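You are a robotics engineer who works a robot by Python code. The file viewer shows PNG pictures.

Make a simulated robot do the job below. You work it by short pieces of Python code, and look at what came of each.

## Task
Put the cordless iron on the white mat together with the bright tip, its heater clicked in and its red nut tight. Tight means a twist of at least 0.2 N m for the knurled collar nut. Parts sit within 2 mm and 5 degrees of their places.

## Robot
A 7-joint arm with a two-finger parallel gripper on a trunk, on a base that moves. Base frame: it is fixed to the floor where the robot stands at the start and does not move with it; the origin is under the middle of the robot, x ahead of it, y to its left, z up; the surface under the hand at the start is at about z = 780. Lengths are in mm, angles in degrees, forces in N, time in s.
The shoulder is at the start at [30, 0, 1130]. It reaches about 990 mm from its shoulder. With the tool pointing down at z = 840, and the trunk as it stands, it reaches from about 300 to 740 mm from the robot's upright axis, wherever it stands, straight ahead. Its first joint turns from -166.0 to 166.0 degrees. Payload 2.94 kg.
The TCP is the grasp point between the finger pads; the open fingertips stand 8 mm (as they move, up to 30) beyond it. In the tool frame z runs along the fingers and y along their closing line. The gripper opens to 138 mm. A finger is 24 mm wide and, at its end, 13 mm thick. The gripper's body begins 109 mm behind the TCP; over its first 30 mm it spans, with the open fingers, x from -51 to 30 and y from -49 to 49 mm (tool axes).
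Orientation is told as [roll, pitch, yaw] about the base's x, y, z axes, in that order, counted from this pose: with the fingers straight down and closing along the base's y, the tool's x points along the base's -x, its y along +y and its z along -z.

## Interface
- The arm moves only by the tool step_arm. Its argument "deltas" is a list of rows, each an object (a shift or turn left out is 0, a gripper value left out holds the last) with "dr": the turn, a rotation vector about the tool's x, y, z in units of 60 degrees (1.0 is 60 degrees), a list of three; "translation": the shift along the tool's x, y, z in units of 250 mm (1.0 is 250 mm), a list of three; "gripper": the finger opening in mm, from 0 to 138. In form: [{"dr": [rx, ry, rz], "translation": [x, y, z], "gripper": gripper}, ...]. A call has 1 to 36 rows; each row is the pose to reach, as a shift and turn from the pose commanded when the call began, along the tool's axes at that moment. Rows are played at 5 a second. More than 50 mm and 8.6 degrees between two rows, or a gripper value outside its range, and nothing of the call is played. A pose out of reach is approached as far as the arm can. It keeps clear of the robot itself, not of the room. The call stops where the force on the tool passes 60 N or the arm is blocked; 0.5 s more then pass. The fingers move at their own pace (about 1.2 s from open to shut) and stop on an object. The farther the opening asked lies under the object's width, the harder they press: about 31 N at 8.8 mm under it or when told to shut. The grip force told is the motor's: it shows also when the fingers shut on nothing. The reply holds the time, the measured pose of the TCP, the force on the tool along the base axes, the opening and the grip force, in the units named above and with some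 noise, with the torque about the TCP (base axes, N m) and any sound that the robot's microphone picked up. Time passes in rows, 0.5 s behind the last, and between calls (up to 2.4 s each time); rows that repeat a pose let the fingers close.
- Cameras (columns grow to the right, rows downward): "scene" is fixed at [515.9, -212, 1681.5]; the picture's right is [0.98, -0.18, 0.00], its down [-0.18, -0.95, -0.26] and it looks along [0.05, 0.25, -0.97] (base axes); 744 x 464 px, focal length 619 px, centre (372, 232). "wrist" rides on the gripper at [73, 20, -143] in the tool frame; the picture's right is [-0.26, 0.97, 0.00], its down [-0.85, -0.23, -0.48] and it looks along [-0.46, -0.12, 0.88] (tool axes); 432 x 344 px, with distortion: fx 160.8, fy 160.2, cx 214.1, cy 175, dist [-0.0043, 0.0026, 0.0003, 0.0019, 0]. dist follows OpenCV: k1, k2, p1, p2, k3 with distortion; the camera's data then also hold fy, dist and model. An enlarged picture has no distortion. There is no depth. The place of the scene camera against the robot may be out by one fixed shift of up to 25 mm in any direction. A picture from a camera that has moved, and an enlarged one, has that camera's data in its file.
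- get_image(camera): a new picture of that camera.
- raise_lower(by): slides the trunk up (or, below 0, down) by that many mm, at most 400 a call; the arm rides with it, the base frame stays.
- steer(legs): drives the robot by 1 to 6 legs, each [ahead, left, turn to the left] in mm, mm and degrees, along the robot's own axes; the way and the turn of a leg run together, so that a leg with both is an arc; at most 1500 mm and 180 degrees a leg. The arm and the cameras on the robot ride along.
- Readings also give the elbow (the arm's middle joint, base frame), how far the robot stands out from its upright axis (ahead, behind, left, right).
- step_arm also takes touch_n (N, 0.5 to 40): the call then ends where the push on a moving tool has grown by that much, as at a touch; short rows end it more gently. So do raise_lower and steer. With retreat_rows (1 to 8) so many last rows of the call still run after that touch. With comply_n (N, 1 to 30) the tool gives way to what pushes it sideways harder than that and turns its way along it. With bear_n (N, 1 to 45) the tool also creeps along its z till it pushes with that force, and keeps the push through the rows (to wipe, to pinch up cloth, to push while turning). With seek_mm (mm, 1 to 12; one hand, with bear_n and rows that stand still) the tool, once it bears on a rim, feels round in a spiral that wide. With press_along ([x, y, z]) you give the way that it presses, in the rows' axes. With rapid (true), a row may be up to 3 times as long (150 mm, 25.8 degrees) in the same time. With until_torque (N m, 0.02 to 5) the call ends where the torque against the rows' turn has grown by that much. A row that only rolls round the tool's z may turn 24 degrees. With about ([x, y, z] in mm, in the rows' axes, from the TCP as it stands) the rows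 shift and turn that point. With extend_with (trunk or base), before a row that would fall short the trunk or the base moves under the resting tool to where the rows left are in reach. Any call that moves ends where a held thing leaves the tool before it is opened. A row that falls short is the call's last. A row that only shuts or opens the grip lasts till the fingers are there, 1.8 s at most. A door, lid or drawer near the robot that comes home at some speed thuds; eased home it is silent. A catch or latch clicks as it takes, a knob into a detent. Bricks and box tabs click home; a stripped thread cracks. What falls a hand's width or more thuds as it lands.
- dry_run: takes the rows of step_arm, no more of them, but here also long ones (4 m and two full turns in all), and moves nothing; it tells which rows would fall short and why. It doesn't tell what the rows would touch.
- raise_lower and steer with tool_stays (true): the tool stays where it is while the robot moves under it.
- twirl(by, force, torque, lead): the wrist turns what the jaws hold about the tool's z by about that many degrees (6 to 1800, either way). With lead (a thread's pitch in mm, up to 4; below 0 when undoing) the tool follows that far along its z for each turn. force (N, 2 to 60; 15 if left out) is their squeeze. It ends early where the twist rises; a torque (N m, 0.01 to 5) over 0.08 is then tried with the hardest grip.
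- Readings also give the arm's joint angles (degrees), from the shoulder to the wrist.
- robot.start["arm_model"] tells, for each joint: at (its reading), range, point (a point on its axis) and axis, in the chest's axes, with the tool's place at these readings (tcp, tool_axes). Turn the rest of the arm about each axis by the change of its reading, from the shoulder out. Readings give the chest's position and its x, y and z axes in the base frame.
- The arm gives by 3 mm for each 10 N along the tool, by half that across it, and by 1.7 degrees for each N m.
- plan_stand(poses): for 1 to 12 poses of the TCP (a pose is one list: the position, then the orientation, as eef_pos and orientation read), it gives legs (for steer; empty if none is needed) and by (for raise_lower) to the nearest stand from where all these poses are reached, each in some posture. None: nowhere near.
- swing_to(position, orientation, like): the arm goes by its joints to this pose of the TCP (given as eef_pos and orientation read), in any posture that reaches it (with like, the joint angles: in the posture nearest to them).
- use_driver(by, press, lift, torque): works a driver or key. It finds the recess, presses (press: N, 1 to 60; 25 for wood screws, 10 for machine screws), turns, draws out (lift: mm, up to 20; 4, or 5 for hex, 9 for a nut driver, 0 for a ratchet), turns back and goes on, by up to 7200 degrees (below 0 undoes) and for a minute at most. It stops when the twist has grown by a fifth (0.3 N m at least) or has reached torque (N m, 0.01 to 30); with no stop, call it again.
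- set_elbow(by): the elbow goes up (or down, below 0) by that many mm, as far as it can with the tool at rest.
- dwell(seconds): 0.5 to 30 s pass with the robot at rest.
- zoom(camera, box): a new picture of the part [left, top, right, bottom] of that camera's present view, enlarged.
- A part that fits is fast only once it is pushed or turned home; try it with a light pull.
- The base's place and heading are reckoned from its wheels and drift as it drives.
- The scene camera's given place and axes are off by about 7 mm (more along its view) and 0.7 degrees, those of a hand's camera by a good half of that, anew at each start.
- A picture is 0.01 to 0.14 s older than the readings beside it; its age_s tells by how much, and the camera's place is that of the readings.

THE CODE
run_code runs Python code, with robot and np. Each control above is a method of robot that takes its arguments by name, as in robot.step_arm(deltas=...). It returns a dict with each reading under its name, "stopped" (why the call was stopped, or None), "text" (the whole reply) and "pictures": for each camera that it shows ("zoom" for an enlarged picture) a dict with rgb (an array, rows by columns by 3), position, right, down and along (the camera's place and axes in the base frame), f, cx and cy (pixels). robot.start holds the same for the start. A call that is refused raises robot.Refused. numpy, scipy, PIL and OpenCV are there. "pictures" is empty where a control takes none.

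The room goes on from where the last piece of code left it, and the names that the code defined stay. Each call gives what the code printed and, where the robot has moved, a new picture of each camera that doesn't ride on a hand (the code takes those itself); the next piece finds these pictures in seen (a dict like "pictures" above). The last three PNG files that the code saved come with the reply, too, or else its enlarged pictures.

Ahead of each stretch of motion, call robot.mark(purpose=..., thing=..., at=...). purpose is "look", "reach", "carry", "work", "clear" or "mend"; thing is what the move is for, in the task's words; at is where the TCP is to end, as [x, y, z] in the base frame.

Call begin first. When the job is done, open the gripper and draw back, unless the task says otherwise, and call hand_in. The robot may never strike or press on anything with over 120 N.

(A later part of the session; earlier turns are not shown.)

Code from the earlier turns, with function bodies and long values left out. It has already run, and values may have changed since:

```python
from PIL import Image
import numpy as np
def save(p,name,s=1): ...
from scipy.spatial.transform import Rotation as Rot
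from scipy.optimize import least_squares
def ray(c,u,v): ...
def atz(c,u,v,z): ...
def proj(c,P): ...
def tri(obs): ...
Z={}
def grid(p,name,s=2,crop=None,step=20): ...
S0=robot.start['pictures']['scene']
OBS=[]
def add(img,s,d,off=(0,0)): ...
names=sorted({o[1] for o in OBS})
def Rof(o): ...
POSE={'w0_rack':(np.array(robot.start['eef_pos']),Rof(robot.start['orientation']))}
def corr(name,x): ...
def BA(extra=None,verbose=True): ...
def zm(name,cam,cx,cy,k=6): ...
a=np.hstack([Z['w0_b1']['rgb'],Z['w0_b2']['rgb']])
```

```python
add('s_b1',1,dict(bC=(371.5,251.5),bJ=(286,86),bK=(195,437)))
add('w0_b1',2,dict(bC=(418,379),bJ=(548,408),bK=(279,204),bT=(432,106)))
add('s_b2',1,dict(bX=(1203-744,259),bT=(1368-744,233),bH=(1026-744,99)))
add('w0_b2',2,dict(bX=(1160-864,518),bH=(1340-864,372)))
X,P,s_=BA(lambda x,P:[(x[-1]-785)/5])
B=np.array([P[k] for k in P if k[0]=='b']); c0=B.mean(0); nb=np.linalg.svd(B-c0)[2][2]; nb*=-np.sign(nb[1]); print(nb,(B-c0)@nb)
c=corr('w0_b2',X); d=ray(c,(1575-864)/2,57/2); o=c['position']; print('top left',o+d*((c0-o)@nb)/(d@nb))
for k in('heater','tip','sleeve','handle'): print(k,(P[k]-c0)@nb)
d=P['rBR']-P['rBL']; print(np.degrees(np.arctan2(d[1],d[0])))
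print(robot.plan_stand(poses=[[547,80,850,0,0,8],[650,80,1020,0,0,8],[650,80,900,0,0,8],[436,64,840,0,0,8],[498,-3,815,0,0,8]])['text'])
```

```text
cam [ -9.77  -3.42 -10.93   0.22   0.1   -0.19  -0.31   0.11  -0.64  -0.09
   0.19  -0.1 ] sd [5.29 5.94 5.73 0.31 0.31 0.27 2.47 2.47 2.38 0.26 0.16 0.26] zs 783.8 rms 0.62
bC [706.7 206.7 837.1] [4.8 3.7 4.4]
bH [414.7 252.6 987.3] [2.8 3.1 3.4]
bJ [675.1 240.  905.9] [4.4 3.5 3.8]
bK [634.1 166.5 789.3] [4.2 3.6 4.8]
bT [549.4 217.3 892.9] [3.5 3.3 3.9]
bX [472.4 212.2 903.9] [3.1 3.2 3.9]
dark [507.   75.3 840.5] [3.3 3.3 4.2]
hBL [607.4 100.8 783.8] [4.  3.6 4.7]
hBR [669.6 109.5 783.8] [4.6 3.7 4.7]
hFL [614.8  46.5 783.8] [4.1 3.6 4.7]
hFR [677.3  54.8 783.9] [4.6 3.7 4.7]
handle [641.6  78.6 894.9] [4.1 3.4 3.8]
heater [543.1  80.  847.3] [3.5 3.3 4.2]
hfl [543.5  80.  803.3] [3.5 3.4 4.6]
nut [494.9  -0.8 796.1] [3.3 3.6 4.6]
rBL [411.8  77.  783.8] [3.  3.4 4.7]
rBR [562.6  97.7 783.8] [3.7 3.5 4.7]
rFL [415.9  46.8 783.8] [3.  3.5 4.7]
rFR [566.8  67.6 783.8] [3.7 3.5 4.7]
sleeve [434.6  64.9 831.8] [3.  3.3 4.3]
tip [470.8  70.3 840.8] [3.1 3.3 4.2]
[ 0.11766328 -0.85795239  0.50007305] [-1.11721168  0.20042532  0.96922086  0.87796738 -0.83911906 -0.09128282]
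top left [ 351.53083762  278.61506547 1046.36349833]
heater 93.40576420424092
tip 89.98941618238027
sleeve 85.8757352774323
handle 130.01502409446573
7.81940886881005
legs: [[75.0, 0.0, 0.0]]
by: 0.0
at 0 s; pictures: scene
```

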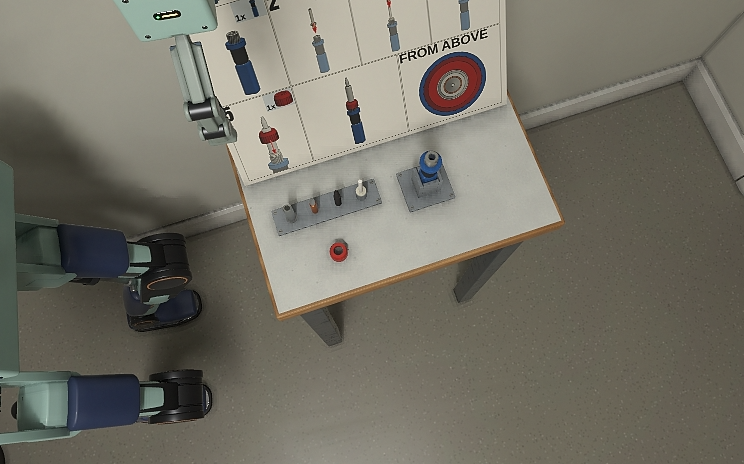

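```python
LAST=dict(robot.start)
CMD=[np.array(robot.start['eef_pos'],float),Rof([0,0,0])]
def rows_for(poses,base=None):
    p0,R0=base or CMD
    out=[]
    for q in poses:
        p,R=q[0],q[1]
        r={'translation':(R0.T@(np.array(p)-p0)/250).tolist(),'dr':(np.degrees(Rot.from_matrix(R0.T@R).as_rotvec())/60).tolist()}
        if len(q)>2 and q[2] is not None: r['gripper']=float(q[2])
        out.append(r)
    return out
R8=Rof([0,0,7.8])
for tgt in ([543,80,850],[642,79,940],[642,79,990],[642,79,1010],[642,79,1030],[435,65,840],[495,-1,815]):
    print(tgt,robot.dry_run(deltas=rows_for([(tgt,R8)]))['text'])
for zt in (940,990,1010): print(zt,robot.plan_stand(poses=[[642,79,zt,0,0,8]])['text'])
```

```text
[543, 80, 850] every row is in reach
[642, 79, 940] every row is in reach
[642, 79, 990] every row is in reach
[642, 79, 1010] every row is in reach
[642, 79, 1030] every row is in reach
[435, 65, 840] every row is in reach
[495, -1, 815] every row is in reach
940 legs: [[75.0, 0.0, 0.0]]
by: 0.0
990 legs: [[75.0, 0.0, 0.0]]
by: 0.0
1010 legs: [[75.0, 0.0, 0.0]]
by: 0.0
at 0 s; pictures: scene
```

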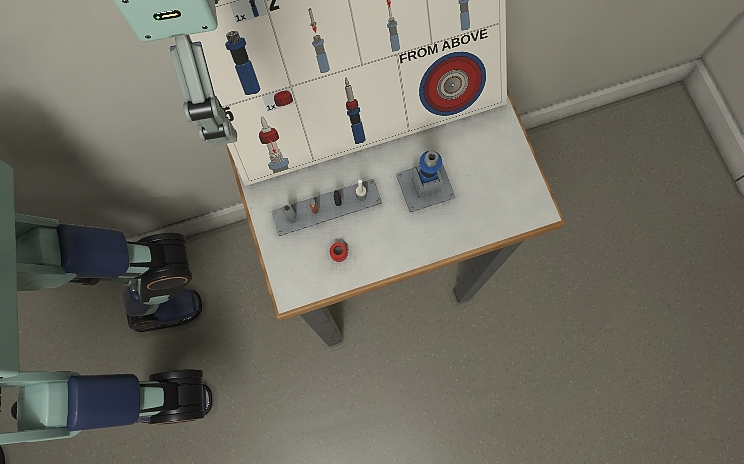

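```python
from scipy.spatial.transform import Slerp
from scipy.interpolate import CubicSpline
GRIP=[138.0]
def show(r):
    print({k:r.get(k) for k in('stopped','t','eef_pos','orientation','ft_force','ft_torque','gripper_width','finger_force')})
    t=[l for l in r['text'].split('\n') if not any(l.startswith(k) for k in('t:','eef_pos','orientation','ft_force','ft_torque','gripper_width','finger_force','elbow','trunk tr','robot x','stands out','chest'))]
    print(' | '.join(t))
def play(poses,quiet=False,**kw):
    global LAST
    r=robot.step_arm(deltas=rows_for(poses),**kw); LAST=r
    if r['stopped'] is None and not any(k in kw for k in('bear_n','comply_n')):
        CMD[0]=np.array(poses[-1][0],float); CMD[1]=poses[-1][1]
    else:
        CMD[0]=np.array(r['eef_pos'],float); CMD[1]=poses[-1][1] if 'comply_n' not in kw and 'until_torque' not in kw else Rof(r['orientation'])
    for q in poses:
        if len(q)>2 and q[2] is not None: GRIP[0]=q[2]
    if not quiet: show(r)
    return r
def path(pts,R=None,g=None,step=30,gspan=(0,1),round_=25,nmin=2):
    # smooth path from CMD through pts (corners rounded), eased at both ends
    pts=[CMD[0]]+[np.array(p,float) for p in pts]
    dense=[pts[0]]
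    for i in range(1,len(pts)-1):
        a,b,c=pts[i-1],pts[i],pts[i+1]
        la,lc=np.linalg.norm(b-a),np.linalg.norm(c-b)
        s=b+(a-b)/la*min(round_,la/2); e=b+(c-b)/lc*min(round_,lc/2)
        for t in np.linspace(0,1,12): dense.append((1-t)**2*s+2*t*(1-t)*b+t*t*e)
    dense.append(pts[-1]); dense=np.array(dense)
    L=np.concatenate([[0],np.cumsum(np.linalg.norm(np.diff(dense,axis=0),axis=1)+1e-9)])
    R=CMD[1] if R is None else R
    ang=np.degrees(Rot.from_matrix(CMD[1].T@R).magnitude())
    n=int(max(nmin,np.ceil(L[-1]*1.55/step),np.ceil(ang*1.55/8)))
    sl=Slerp([0,1],Rot.from_matrix([CMD[1],R])); out=[]
    for i in range(1,n+1):
        t=i/n; s=t*t*(3-2*t)
        p=np.array([np.interp(s*L[-1],L,dense[:,k]) for k in range(3)])
        gg=None
        if g is not None: gg=GRIP[0]+(g-GRIP[0])*np.clip((t-gspan[0])/(gspan[1]-gspan[0]),0,1)
        out.append((p,sl(s).as_matrix(),gg))
    return out
def wshot(name,P3=None,k=6,uv=None):
    if uv is None:
        c=robot.get_image(camera='wrist')['pictures']['wrist']; uv=proj(c,P3)[0]
    p=zm(name,'wrist',uv[0],uv[1],k); POSE[name]=(np.array(LAST['eef_pos']),Rof(LAST['orientation'])); return p
def sshot(name,P3,k=6):
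    Z['s_tmp']=S0; uv=proj(corr('s_tmp',X),P3)[0]; return zm(name,'scene',uv[0],uv[1],k)
robot.mark(purpose='reach',thing='heater',at=[543,80,915])
r=play(path([[535,80,1000],[543,80,915]],R8,g=26,step=45,gspan=(0,.7),round_=60))
w=robot.get_image(camera='wrist'); print(w.keys()); p=w['pictures']['wrist']; save(p,'a.png',2.5)
wshot('w1_heater',P['hfl']+[0,0,20],4); save(Z['w1_heater'],'b.png',2.5)
sshot('s1',[543,80,880],4); save(Z['s1'],'c.png',1.5)
```

```text
{'stopped': None, 't': 2.4, 'eef_pos': [541.7, 81.9, 916.1], 'orientation': [-0.1, 0.2, 7.9], 'ft_force': [-0.1, -0.8, 0.0], 'ft_torque': [0.0, -0.03, 0.02], 'gripper_width': 26.2, 'finger_force': 0.0}
joint angles: [-13.7, 36.4, -6.2, 96.5, 4.8, 47.7, -2.5] | joints allow a turn about the tool's z of: [210.0, -220.0]
dict_keys(['stopped', 'text', 'taken', 'pictures'])
at 2 s; pictures: scene, a.png, b.png, c.png
```

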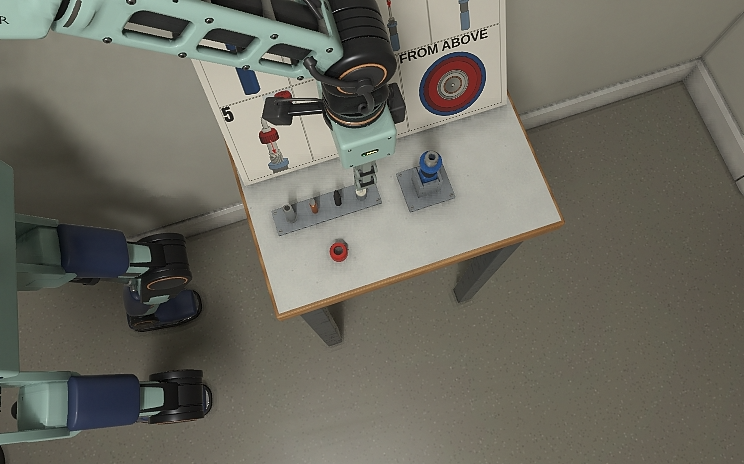

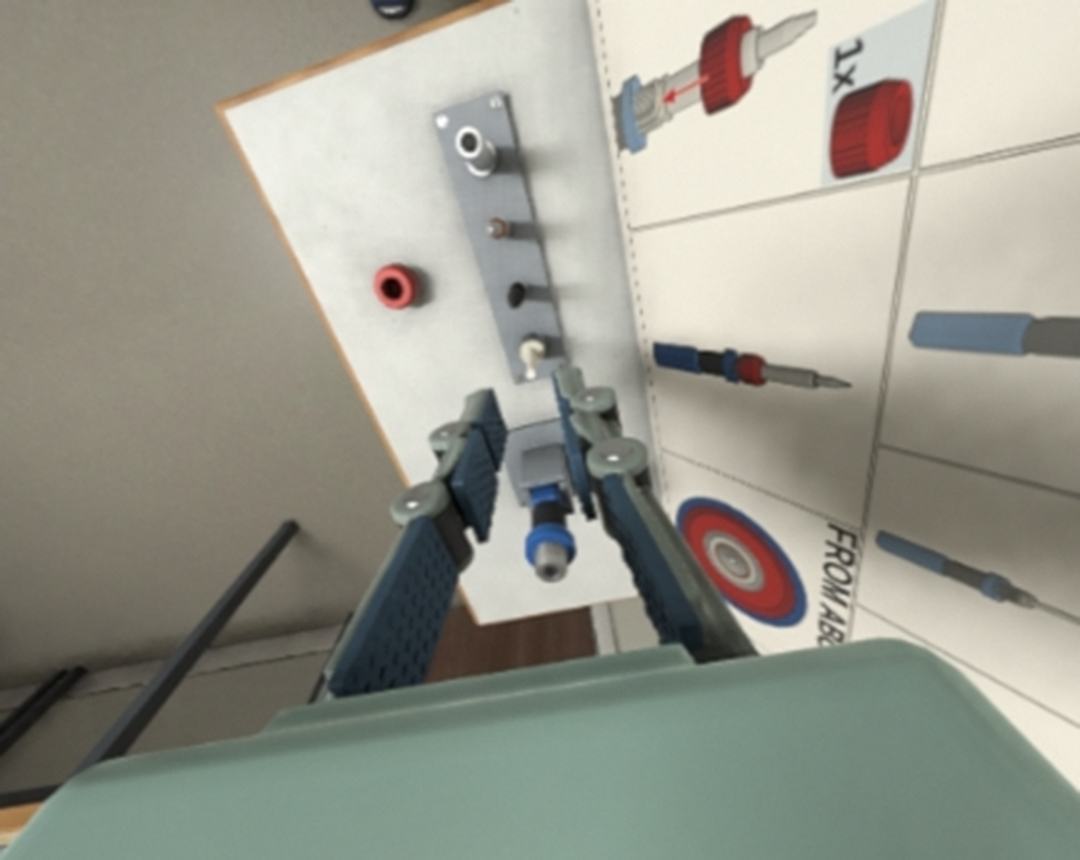

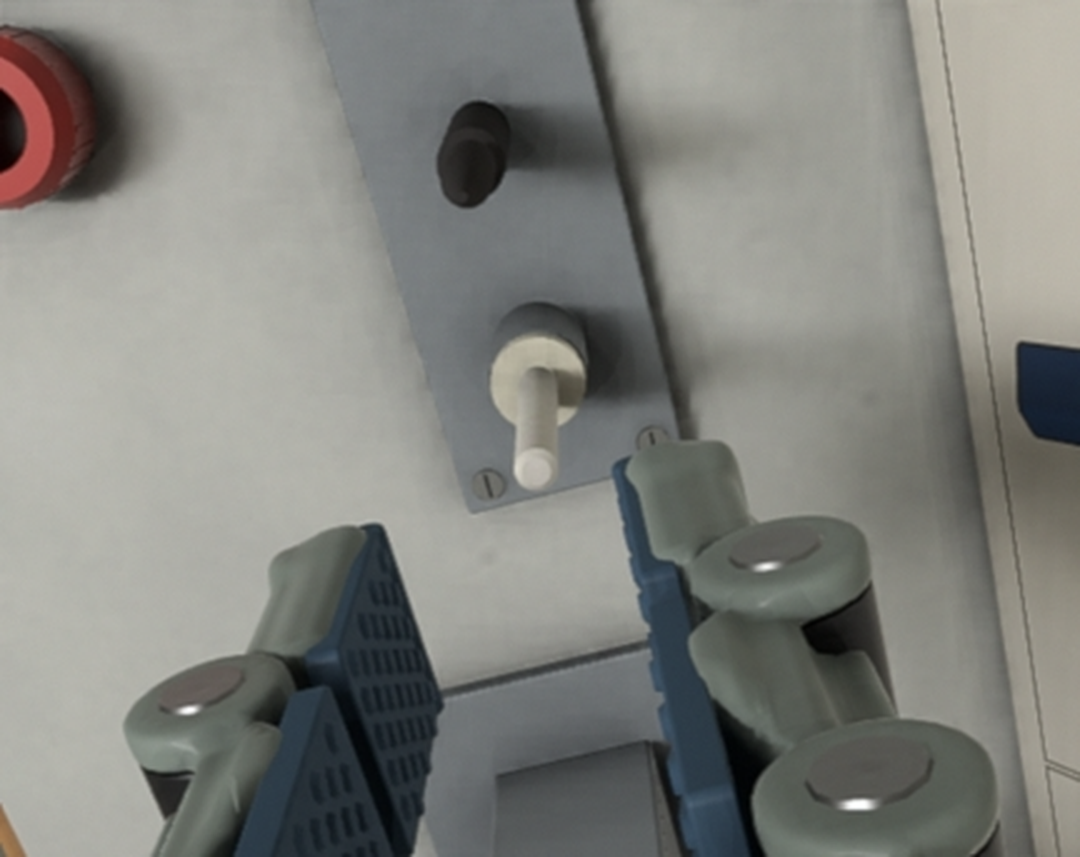

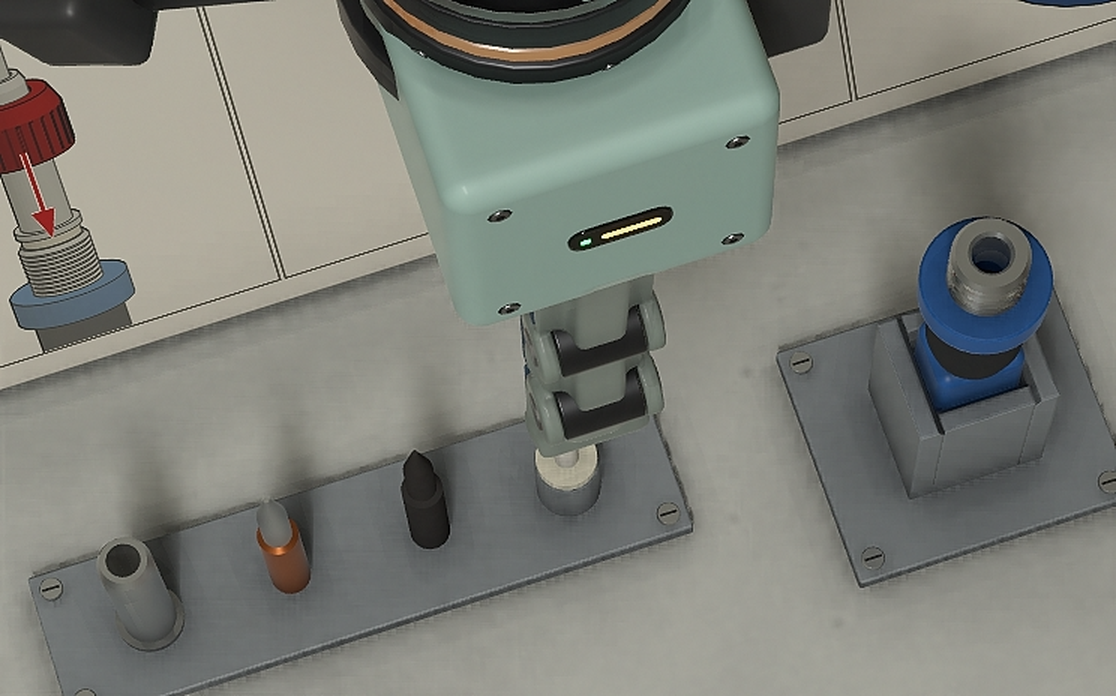

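```python
for i in range(4):
    p=robot.get_image(camera='wrist')['pictures']['wrist']; print(p['position'],p['along'],p['right'])
print(Z['w1_heater']['position'])
wshot('w1_a',uv=(208,158)); wshot('w1_b',uv=(188,62)); wshot('w1_c',uv=(185,112)); wshot('w1_d',uv=(218,210))
def pair(a,b,name,s=2):
    im=np.hstack([Z[a]['rgb'],Z[b]['rgb']]); Image.fromarray(im).resize((int(im.shape[1]*s),int(im.shape[0]*s)),Image.LANCZOS).save(name)
save(Z['w1_a'],'a.png',3); pair('w1_b','w1_c','b.png'); save(Z['w1_d'],'c.png',3)
```

```text
[ 469.    91.8 1058.3] [ 0.4682 -0.0631 -0.8814] [ 0.1265  0.992  -0.0038]
[ 469.    91.8 1058.3] [ 0.4682 -0.0631 -0.8814] [ 0.1265  0.992  -0.0038]
[ 469.    91.8 1058.3] [ 0.4682 -0.0631 -0.8814] [ 0.1265  0.992  -0.0038]
[ 469.    91.8 1058.3] [ 0.4682 -0.0631 -0.8814] [ 0.1265  0.992  -0.0038]
[ 469.    91.8 1058.3]
at 2 s; pictures: a.png, b.png, c.png
```

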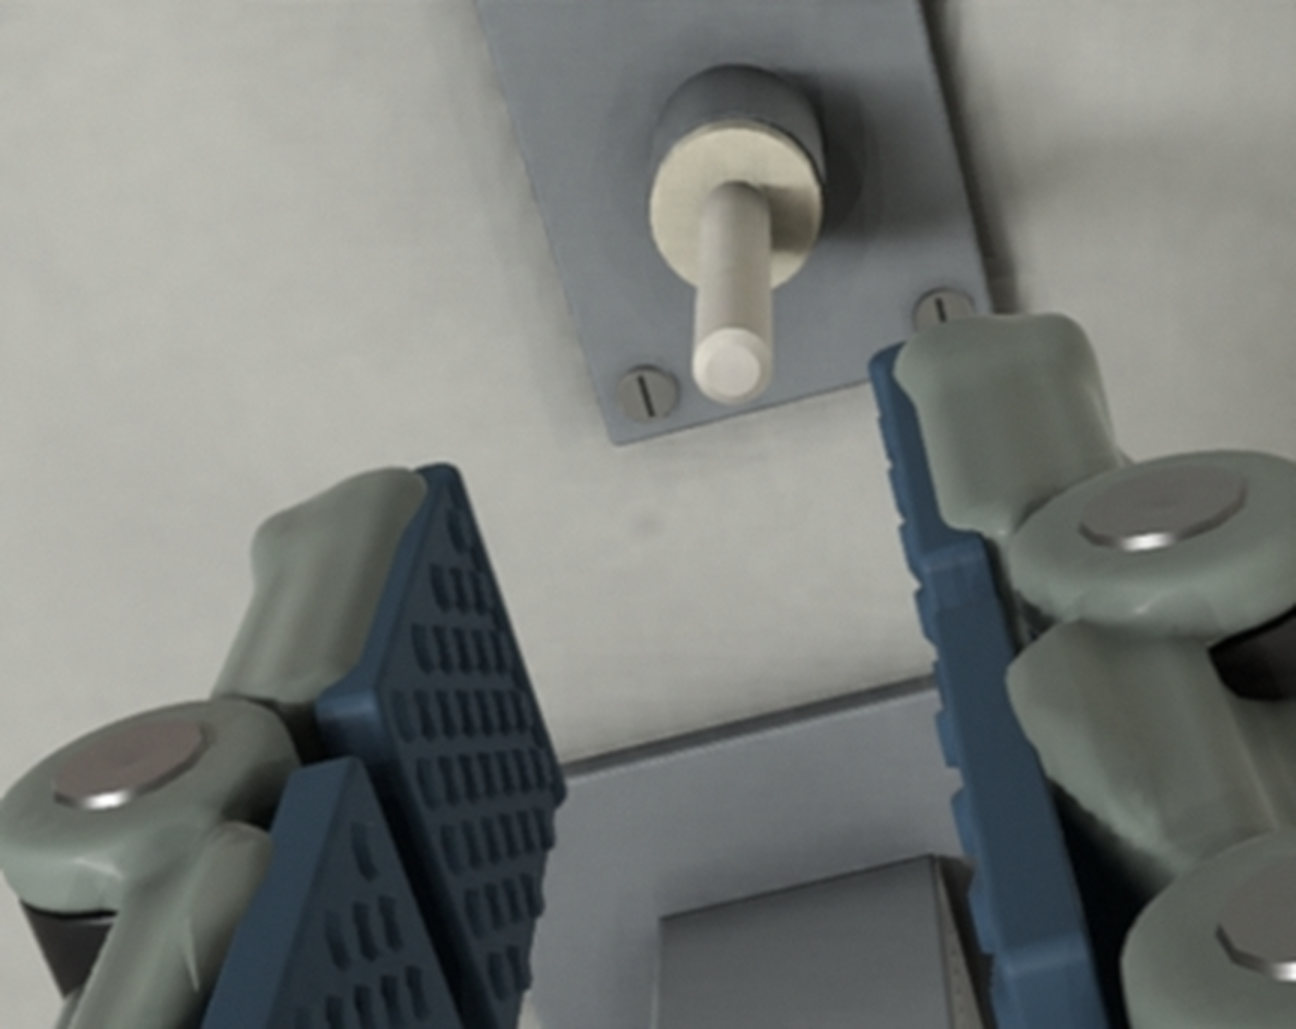

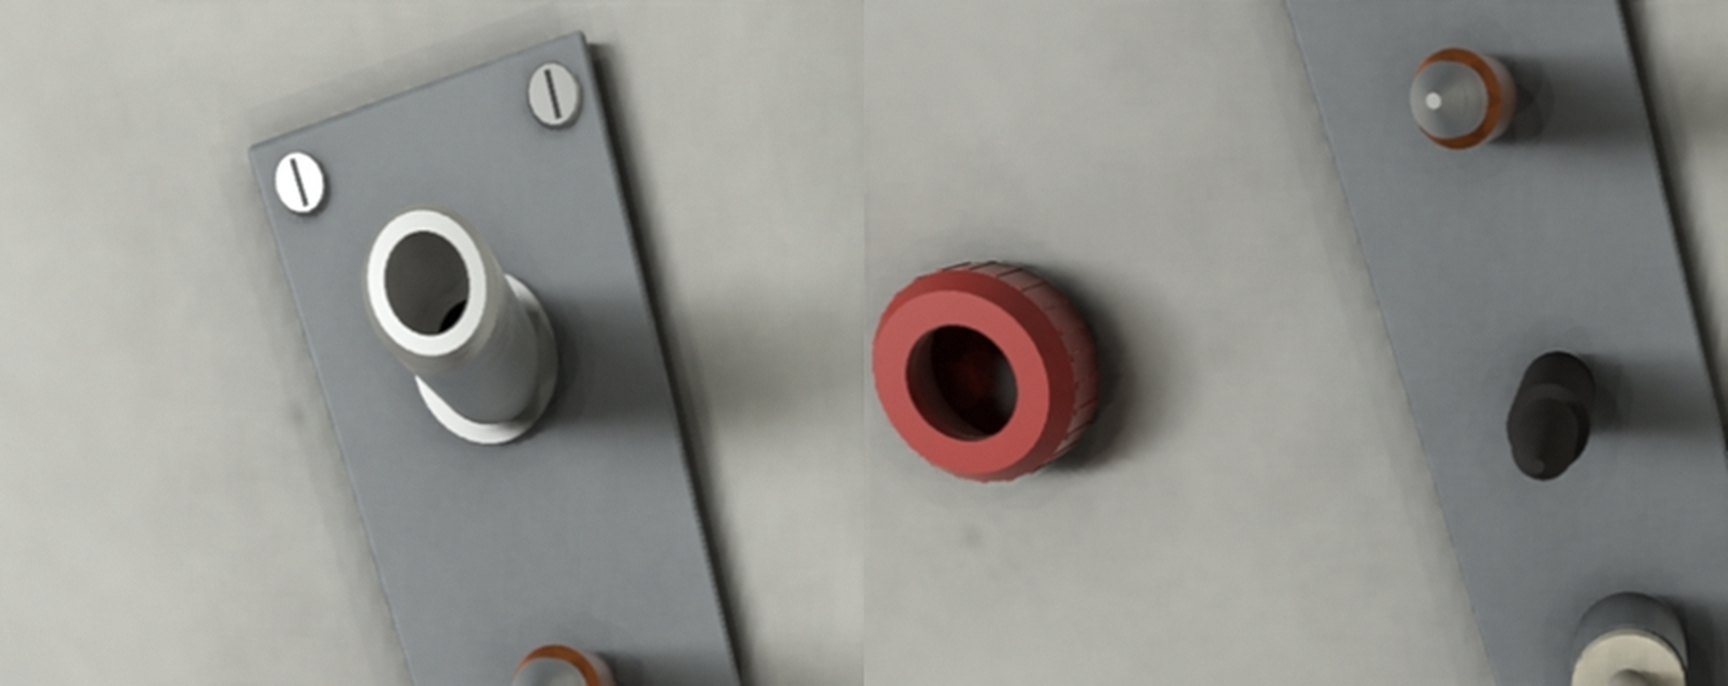

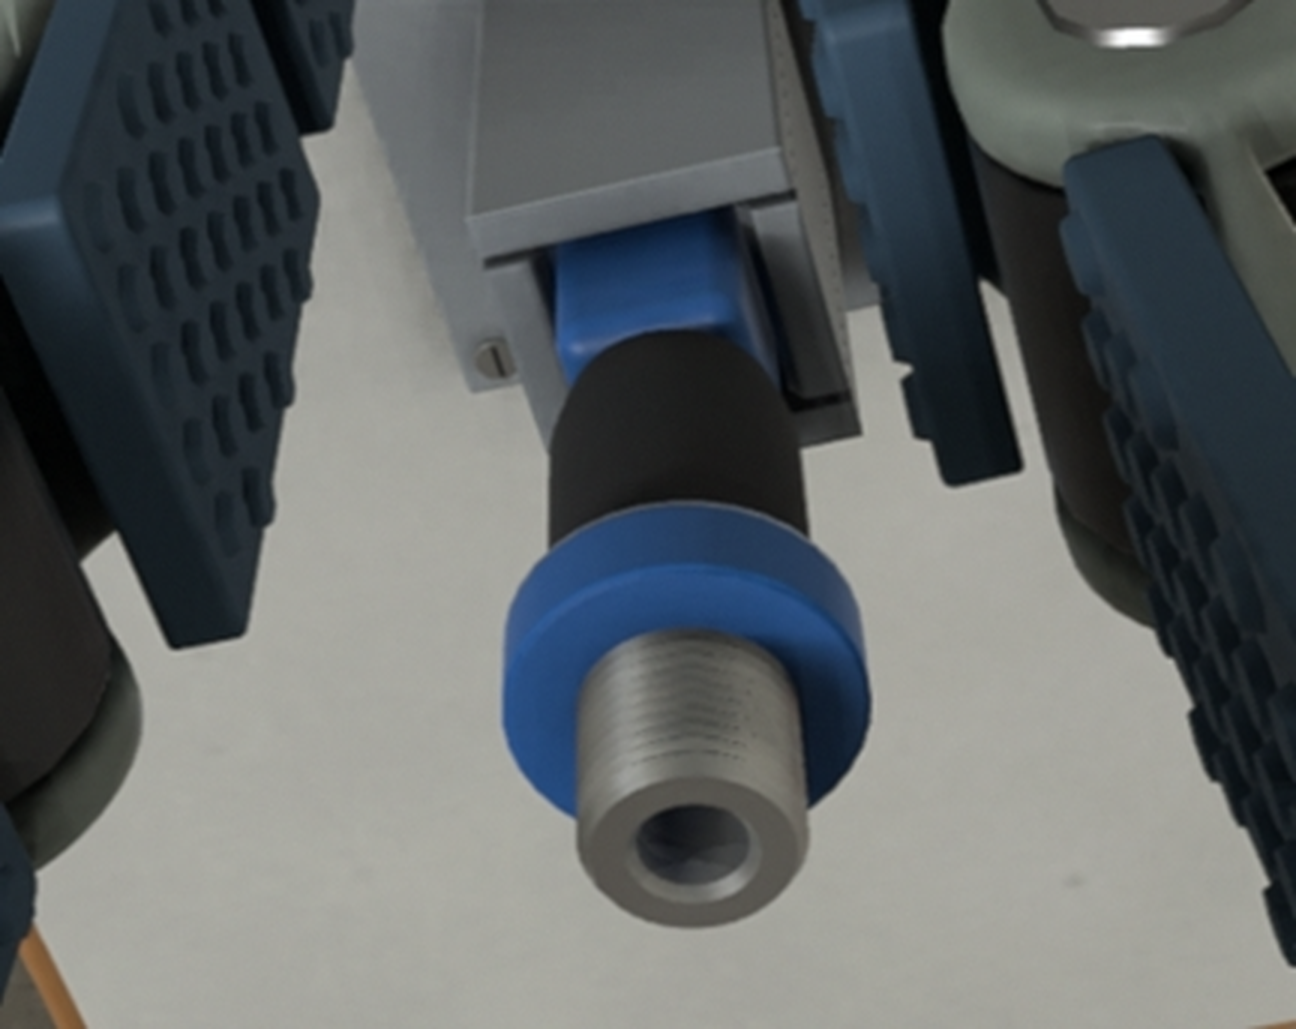

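```python
add('w1_a',3,dict(heater=(733,369),hfl=(735,208),rFR=(647,396),rBR=(943,317)))
add('w1_b',2,dict(rFL=(299,182),rBL=(553,93.5),sleeve=(426.5,282.5)))
add('w1_c',2,dict(tip=(1433.5-864,101),dark=(1538-864,466),nut=(962-864,383)))
add('w1_d',3,dict(handle=(694,849),hFR=(496,360)))
def station(i): return i.split('_')[0]
def corr(name,x,st=None):
    c=dict(Z[name])
    if name[0]=='s':
        dp=x[0:3]; R=Rot.from_rotvec(np.radians(x[3:6])).as_matrix(); c['position']=np.array(c['position'])+dp
    else:
        pt,Rt=POSE[name]; R=Rot.from_rotvec(Rt@np.radians(x[9:12])).as_matrix(); pos=np.array(c['position'])+Rt@x[6:9]
        e=(ST if st is None else st).get(station(name))
        if e is not None:
            Re=Rot.from_rotvec(np.radians(e[3:])).as_matrix(); pos=pt+Re@(pos-pt)+e[:3]; R=Re@R
        c['position']=pos
    for k in('right','down','along'): c[k]=R@np.array(c[k])
    return c
ST={}
def toolcam(name,x=None):
    x=X if x is None else x
    c=corr(name,x,{}); pt,Rt=POSE[name]
    c['position']=Rt.T@(c['position']-pt)
    for k in('right','down','along'): c[k]=Rt.T@c[k]
    return c
def BA(verbose=True,extra=None,nextra=()):
    global X,P,ST,EX
    names=sorted({o[1] for o in OBS}); idx={n:i for i,n in enumerate(names)}
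    sts=sorted({station(o[0]) for o in OBS if o[0][0]=='w'})
    P0=[P[n] if n in P else tri([(corr(i,X),u,v) for i,k,u,v in OBS if k==n])[0] for n in names]
    x0=np.concatenate([X[:12],np.ravel(P0),np.zeros(6*len(sts)),list(nextra),[784]]); a=12+3*len(names); b=a+6*len(sts)
    imgs=sorted({o[0] for o in OBS}); G={i:([idx[o[1]] for o in OBS if o[0]==i],np.array([o[2:] for o in OBS if o[0]==i])) for i in imgs}
    def res(x):
        Pp=x[12:a].reshape(-1,3); st={s:x[a+6*j:a+6*j+6] for j,s in enumerate(sts)}; r=[]
        for i in imgs: r+=list(((proj(corr(i,x,st),Pp[G[i][0]])-G[i][1])/0.6).ravel())
        r+=list(x[0:3]/14)+list(x[3:6]/.5)+list(x[6:9]/2.5)+list(x[9:12]/.3)
        for s in sts: r+=list(st[s][:3]/.5)+list(st[s][3:]/.12)
        for n in names:
            if n[0] in 'rh' and n[1] in 'BF': r.append((Pp[idx[n],2]-x[-1])/.1)
        r.append((x[-1]-785)/8)
        if extra: r+=list(extra(x,x[b:-1],{n:Pp[idx[n]] for n in names}))
        return np.array(r)
    s=least_squares(res,x0); x=s.x; P={n:x[12:a].reshape(-1,3)[idx[n]] for n in names}; X=x[:12].copy(); ST={q:x[a+6*j:a+6*j+6] for j,q in enumerate(sts)}; EX=x[b:-1]
    sd=np.sqrt(np.diag(np.linalg.inv(s.jac.T@s.jac)))
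    if verbose:
        print('cam',x[:12].round(2),'sd',sd[:12].round(2),'zs',x[-1].round(1),'rms',np.sqrt(np.mean(s.fun[:2*len(OBS)]**2)).round(2))
        for q in sts: print(q,ST[q].round(2))
        print('extra',EX.round(2),sd[b:-1].round(2))
        for n in names:
            if n[0]!='b': print(n,P[n].round(1),sd[12+3*idx[n]:15+3*idx[n]].round(1))
    return s
np.set_printoptions(suppress=True,linewidth=170)
s_=BA()
c=toolcam('w1_a'); print(c['position'])
def aty(c,u,v,y):
    d=ray(c,u,v); o=c['position']; return o+d*(y-o[1])/d[1]
def atx(c,u,v,x):
    d=ray(c,u,v); o=c['position']; return o+d*(x-o[0])/d[0]
for n,(u,v) in dict(Lnear=(457,466),Rnear=(869,357),Ltop=(378,688),Rtop=(920,565)).items(): print(n,atx(c,u/3,v/3,11).round(1),atx(c,u/3,v/3,12).round(1))
print(atx(c,566/3,795/3,-11),atx(c,566/3,795/3,-12))
print(atx(c,130/3,755/3,14),atx(c,1162/3,497/3,14))
```

```text
cam [ -9.12   0.16 -16.41   0.2    0.32  -0.15  -0.41  -0.42  -0.12  -0.04   0.2   -0.01] sd [3.89 3.75 3.21 0.22 0.2  0.25 2.39 2.36 2.35 0.18 0.13 0.23] zs 789.1 rms 0.6
w0 [-0.11 -0.04  0.03  0.02  0.1   0.04]
w1 [ 0.12  0.04 -0.02 -0.   -0.06 -0.03]
extra [] []
dark [504.4  74.9 845.4] [2.5 2.5 2.6]
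hBL [603.2 100.1 789.1] [2.6 2.6 2.6]
hBR [664.6 108.7 789.1] [2.7 2.6 2.6]
hFL [610.6  46.5 789.1] [2.6 2.6 2.6]
hFR [672.2  54.7 789.2] [2.7 2.6 2.6]
handle [637.5  78.2 898.9] [2.5 2.5 2.5]
heater [540.1  79.7 851.8] [2.5 2.5 2.6]
hfl [540.2  79.5 808.7] [2.6 2.6 2.6]
nut [492.3  -0.2 801.1] [2.6 2.6 2.6]
rBL [410.1  76.7 789.1] [2.6 2.7 2.6]
rBR [559.   97.1 789.1] [2.6 2.6 2.6]
rFL [414.2  46.9 789.1] [2.6 2.7 2.6]
rFR [563.2  67.3 789.1] [2.6 2.6 2.6]
sleeve [432.8  64.9 836.2] [2.5 2.6 2.6]
tip [468.6  70.  845.8] [2.5 2.6 2.6]
[  70.73164403   19.12637723 -142.11067121]
Lnear [ 11.  -17.5  31.9] [ 12.  -16.8  28.9]
Rnear [11.  10.  32.4] [12.  10.1 29.5]
Ltop [ 11.  -18.8  -0.6] [ 12.  -18.1  -3. ]
Rtop [11.  11.6 -2.2] [12.  11.7 -4.5]
[-11.         -16.45333698  26.15084503] [-12.         -16.88866058  28.20955214]
[ 14.         -30.43734895  -8.4427738 ] [14.         24.44248149 -8.20591576]
at 2 s; pictures: none, as the robot has not moved
```

```python
def fing(x,e,Pn):
    c=toolcam('w1_a',x); a,zt,w,hx,hy,hz=e[:6]
    pts=np.array([[a,-w,zt],[a,w,zt],[-a,-w,zt],[hx,-hy,hz],[hx,hy,hz]])
    uv=np.array([[457,466],[869,357],[566,795],[130,755],[1162,497]])/3
    r=list(((proj(c,pts)-uv)/np.array([[1.2],[1.2],[1.2],[.7],[.7]])).ravel())
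    return r+[(a-11.8)/.4,(zt-29.3)/1,(w-13.5)/.4,(hx-14)/2]
FE=[11.8,29.3,13.5,14,27,-8]
s_=BA(extra=fing,nextra=FE)
from scipy.ndimage import map_coordinates, gaussian_filter
def circ(C,r,th): return np.stack([C[0]+r*np.cos(th),C[1]+r*np.sin(th),C[2]+0*th],1)
def edgepts(name,C,r,arc=(0,360),n=60,rng=5,cam=None):
    c=cam or corr(name,X); im=Z[name]['rgb'].astype(float); im=np.stack([gaussian_filter(im[...,k],0.8) for k in range(3)],-1)
    th=np.radians(np.linspace(arc[0],arc[1],n,endpoint=False)); uv=proj(c,circ(C,r,th)); t=proj(c,circ(C,r,th+.01))-uv
    nn=np.stack([t[:,1],-t[:,0]],1); nn/=np.linalg.norm(nn,axis=1)[:,None]; ss=np.arange(-rng,rng+.01,.25); out=[];w=[]
    for p,q in zip(uv,nn):
        L=p[None]+ss[:,None]*q[None]-.5
        v=np.stack([map_coordinates(im[...,k],[L[:,1],L[:,0]],order=3,mode='nearest',prefilter=False) for k in range(3)],1)
        g=np.linalg.norm(np.gradient(v,axis=0),axis=1); j=np.argmax(g); out.append(p+ss[j]*q); w.append(g[j]*4*(0<j<len(ss)-1))
    return np.array(out),np.array(w)
def fitcirc(name,C,r,arc=(0,360),rng=5,fixr=False,cam=None,wmin=3,ret=False):
    c=cam or corr(name,X); C=np.array(C,float)
    for it in range(3):
        E,w=edgepts(name,C,r,arc,rng=rng if it==0 else min(rng,2.5),cam=c); E=E[w>wmin]
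        Q=np.array([atz(c,u,v,C[2]) for u,v in E])[:,:2]
        s=least_squares(lambda x:np.linalg.norm(Q-x[:2],axis=1)-(r if fixr else x[2])+0*x[2],[C[0],C[1],r],loss='cauchy',f_scale=.06)
        C[:2]=s.x[:2]; r=r if fixr else s.x[2]
    return C,r,np.median(np.abs(s.fun)),len(E)
for nm,k,r,arc in [('s_rack','hfl',7.5,(130,400)),('w1_a','hfl',7.5,(50,310)),('s_rack','heater',3,(0,360)),('w1_a','heater',3,(-100,100)),('s_rack','sleeve',4.1,(0,360)),('w1_b','sleeve',4.1,(0,360)),('w1_b','sleeve',5.8,(0,360)),('s_nut','nut',7.1,(0,360)),('w1_c','nut',7.1,(0,360)),('s_handle','handle',5.2,(0,360)),('w1_d','handle',5.2,(0,360)),('w1_d','handle',9,(-90,90)),('s_handle','handle',9,(20,160))]:
    C,r,e,n=fitcirc(nm,P[k],r,arc,rng=3); print(nm,k,C.round(2),round(2*r,2),round(e,3),n)
```

```text
cam [ -9.08   2.88 -18.23   0.26   0.35  -0.2   -0.75   2.66   0.83  -0.12   0.23   0.05] sd [3.15 2.86 2.84 0.2  0.19 0.16 0.89 0.59 1.94 0.15 0.13 0.13] zs 788.3 rms 0.59
w0 [-0.19 -0.11  0.    0.    0.11  0.03]
w1 [ 0.2   0.11  0.01 -0.01 -0.07 -0.04]
extra [12.1  29.13 13.49 13.24 27.7  -6.12] [0.19 0.97 0.19 0.49 0.41 1.41]
dark [504.2  78.3 844.6] [1.  0.6 2.2]
hBL [603.  103.5 788.3] [1.2 0.7 2.3]
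hBR [664.3 112.  788.3] [1.4 0.9 2.3]
hFL [610.3  49.9 788.3] [1.2 0.7 2.3]
hFR [671.9  58.  788.4] [1.4 0.8 2.3]
handle [637.2  81.4 898. ] [1.2 0.6 2.1]
heater [539.9  83.1 850.9] [1.  0.6 2.2]
hfl [540.   82.9 807.9] [1.1 0.6 2.3]
nut [492.    3.4 800.2] [1.1 0.7 2.3]
rBL [410.   80.3 788.3] [1.  0.7 2.3]
rBR [558.8 100.5 788.3] [1.1 0.7 2.3]
rFL [414.   50.5 788.3] [1.  0.7 2.3]
rFR [562.9  70.8 788.3] [1.1 0.7 2.3]
sleeve [432.7  68.4 835.4] [1.  0.6 2.2]
tip [468.5  73.4 845. ] [1.  0.6 2.2]
s_rack hfl [540.06  83.25 807.86] 15.05 0.017 45
w1_a hfl [540.42  82.86 807.86] 15.19 0.049 58
s_rack heater [539.86  82.69 850.95] 6.03 0.002 45
w1_a heater [539.67  83.13 850.95] 6.03 0.003 34
s_rack sleeve [432.68  68.3  835.37] 8.14 0.001 60
w1_b sleeve [432.81  68.45 835.37] 8.07 0.003 60
w1_b sleeve [432.82  68.45 835.37] 11.22 0.0 60
s_nut nut [491.98   3.35 800.21] 14.09 0.005 59
w1_c nut [492.16   3.31 800.21] 14.05 0.003 60
s_handle handle [637.37  81.47 898.01] 9.96 0.063 56
w1_d handle [637.84  81.32 898.01] 10.4 0.008 52
w1_d handle [637.4   81.31 898.01] 16.63 0.06 59
s_handle handle [636.95  80.57 898.01] 18.09 0.018 60
at 2 s; pictures: none, as the robot has not moved
```

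```python
CMD[0]=np.array(LAST['eef_pos'])+ST['w1'][:3]
robot.mark(purpose='reach',thing='heater',at=[540,83,853])
r=play(path([[540,83,895],[540,83,853]],g=16,step=22,round_=10))
wshot('w2_a',uv=(213,168)); wshot('w2_b',[432.7,68.4,815]); wshot('w2_c',[492,3,800]); wshot('w2_d',[504,78,830]); wshot('w2_e',[468.5,73.4,830])
save(Z['w2_a'],'a.png',3); pair('w2_b','w2_c','b.png');  pair('w2_d','w2_e','c.png')
```

```text
{'stopped': None, 't': 4.3, 'eef_pos': [542.9, 81.9, 852.6], 'orientation': [0.1, -0.1, 7.8], 'ft_force': [-0.3, -0.3, 0.2], 'ft_torque': [0.03, -0.01, -0.01], 'gripper_width': 16.3, 'finger_force': 0.0}
joint angles: [-12.7, 42.6, -5.1, 97.9, 5.6, 39.7, -3.2] | joints allow a turn about the tool's z of: [210.0, -220.0]
at 4 s; pictures: scene, a.png, b.png, c.png
```

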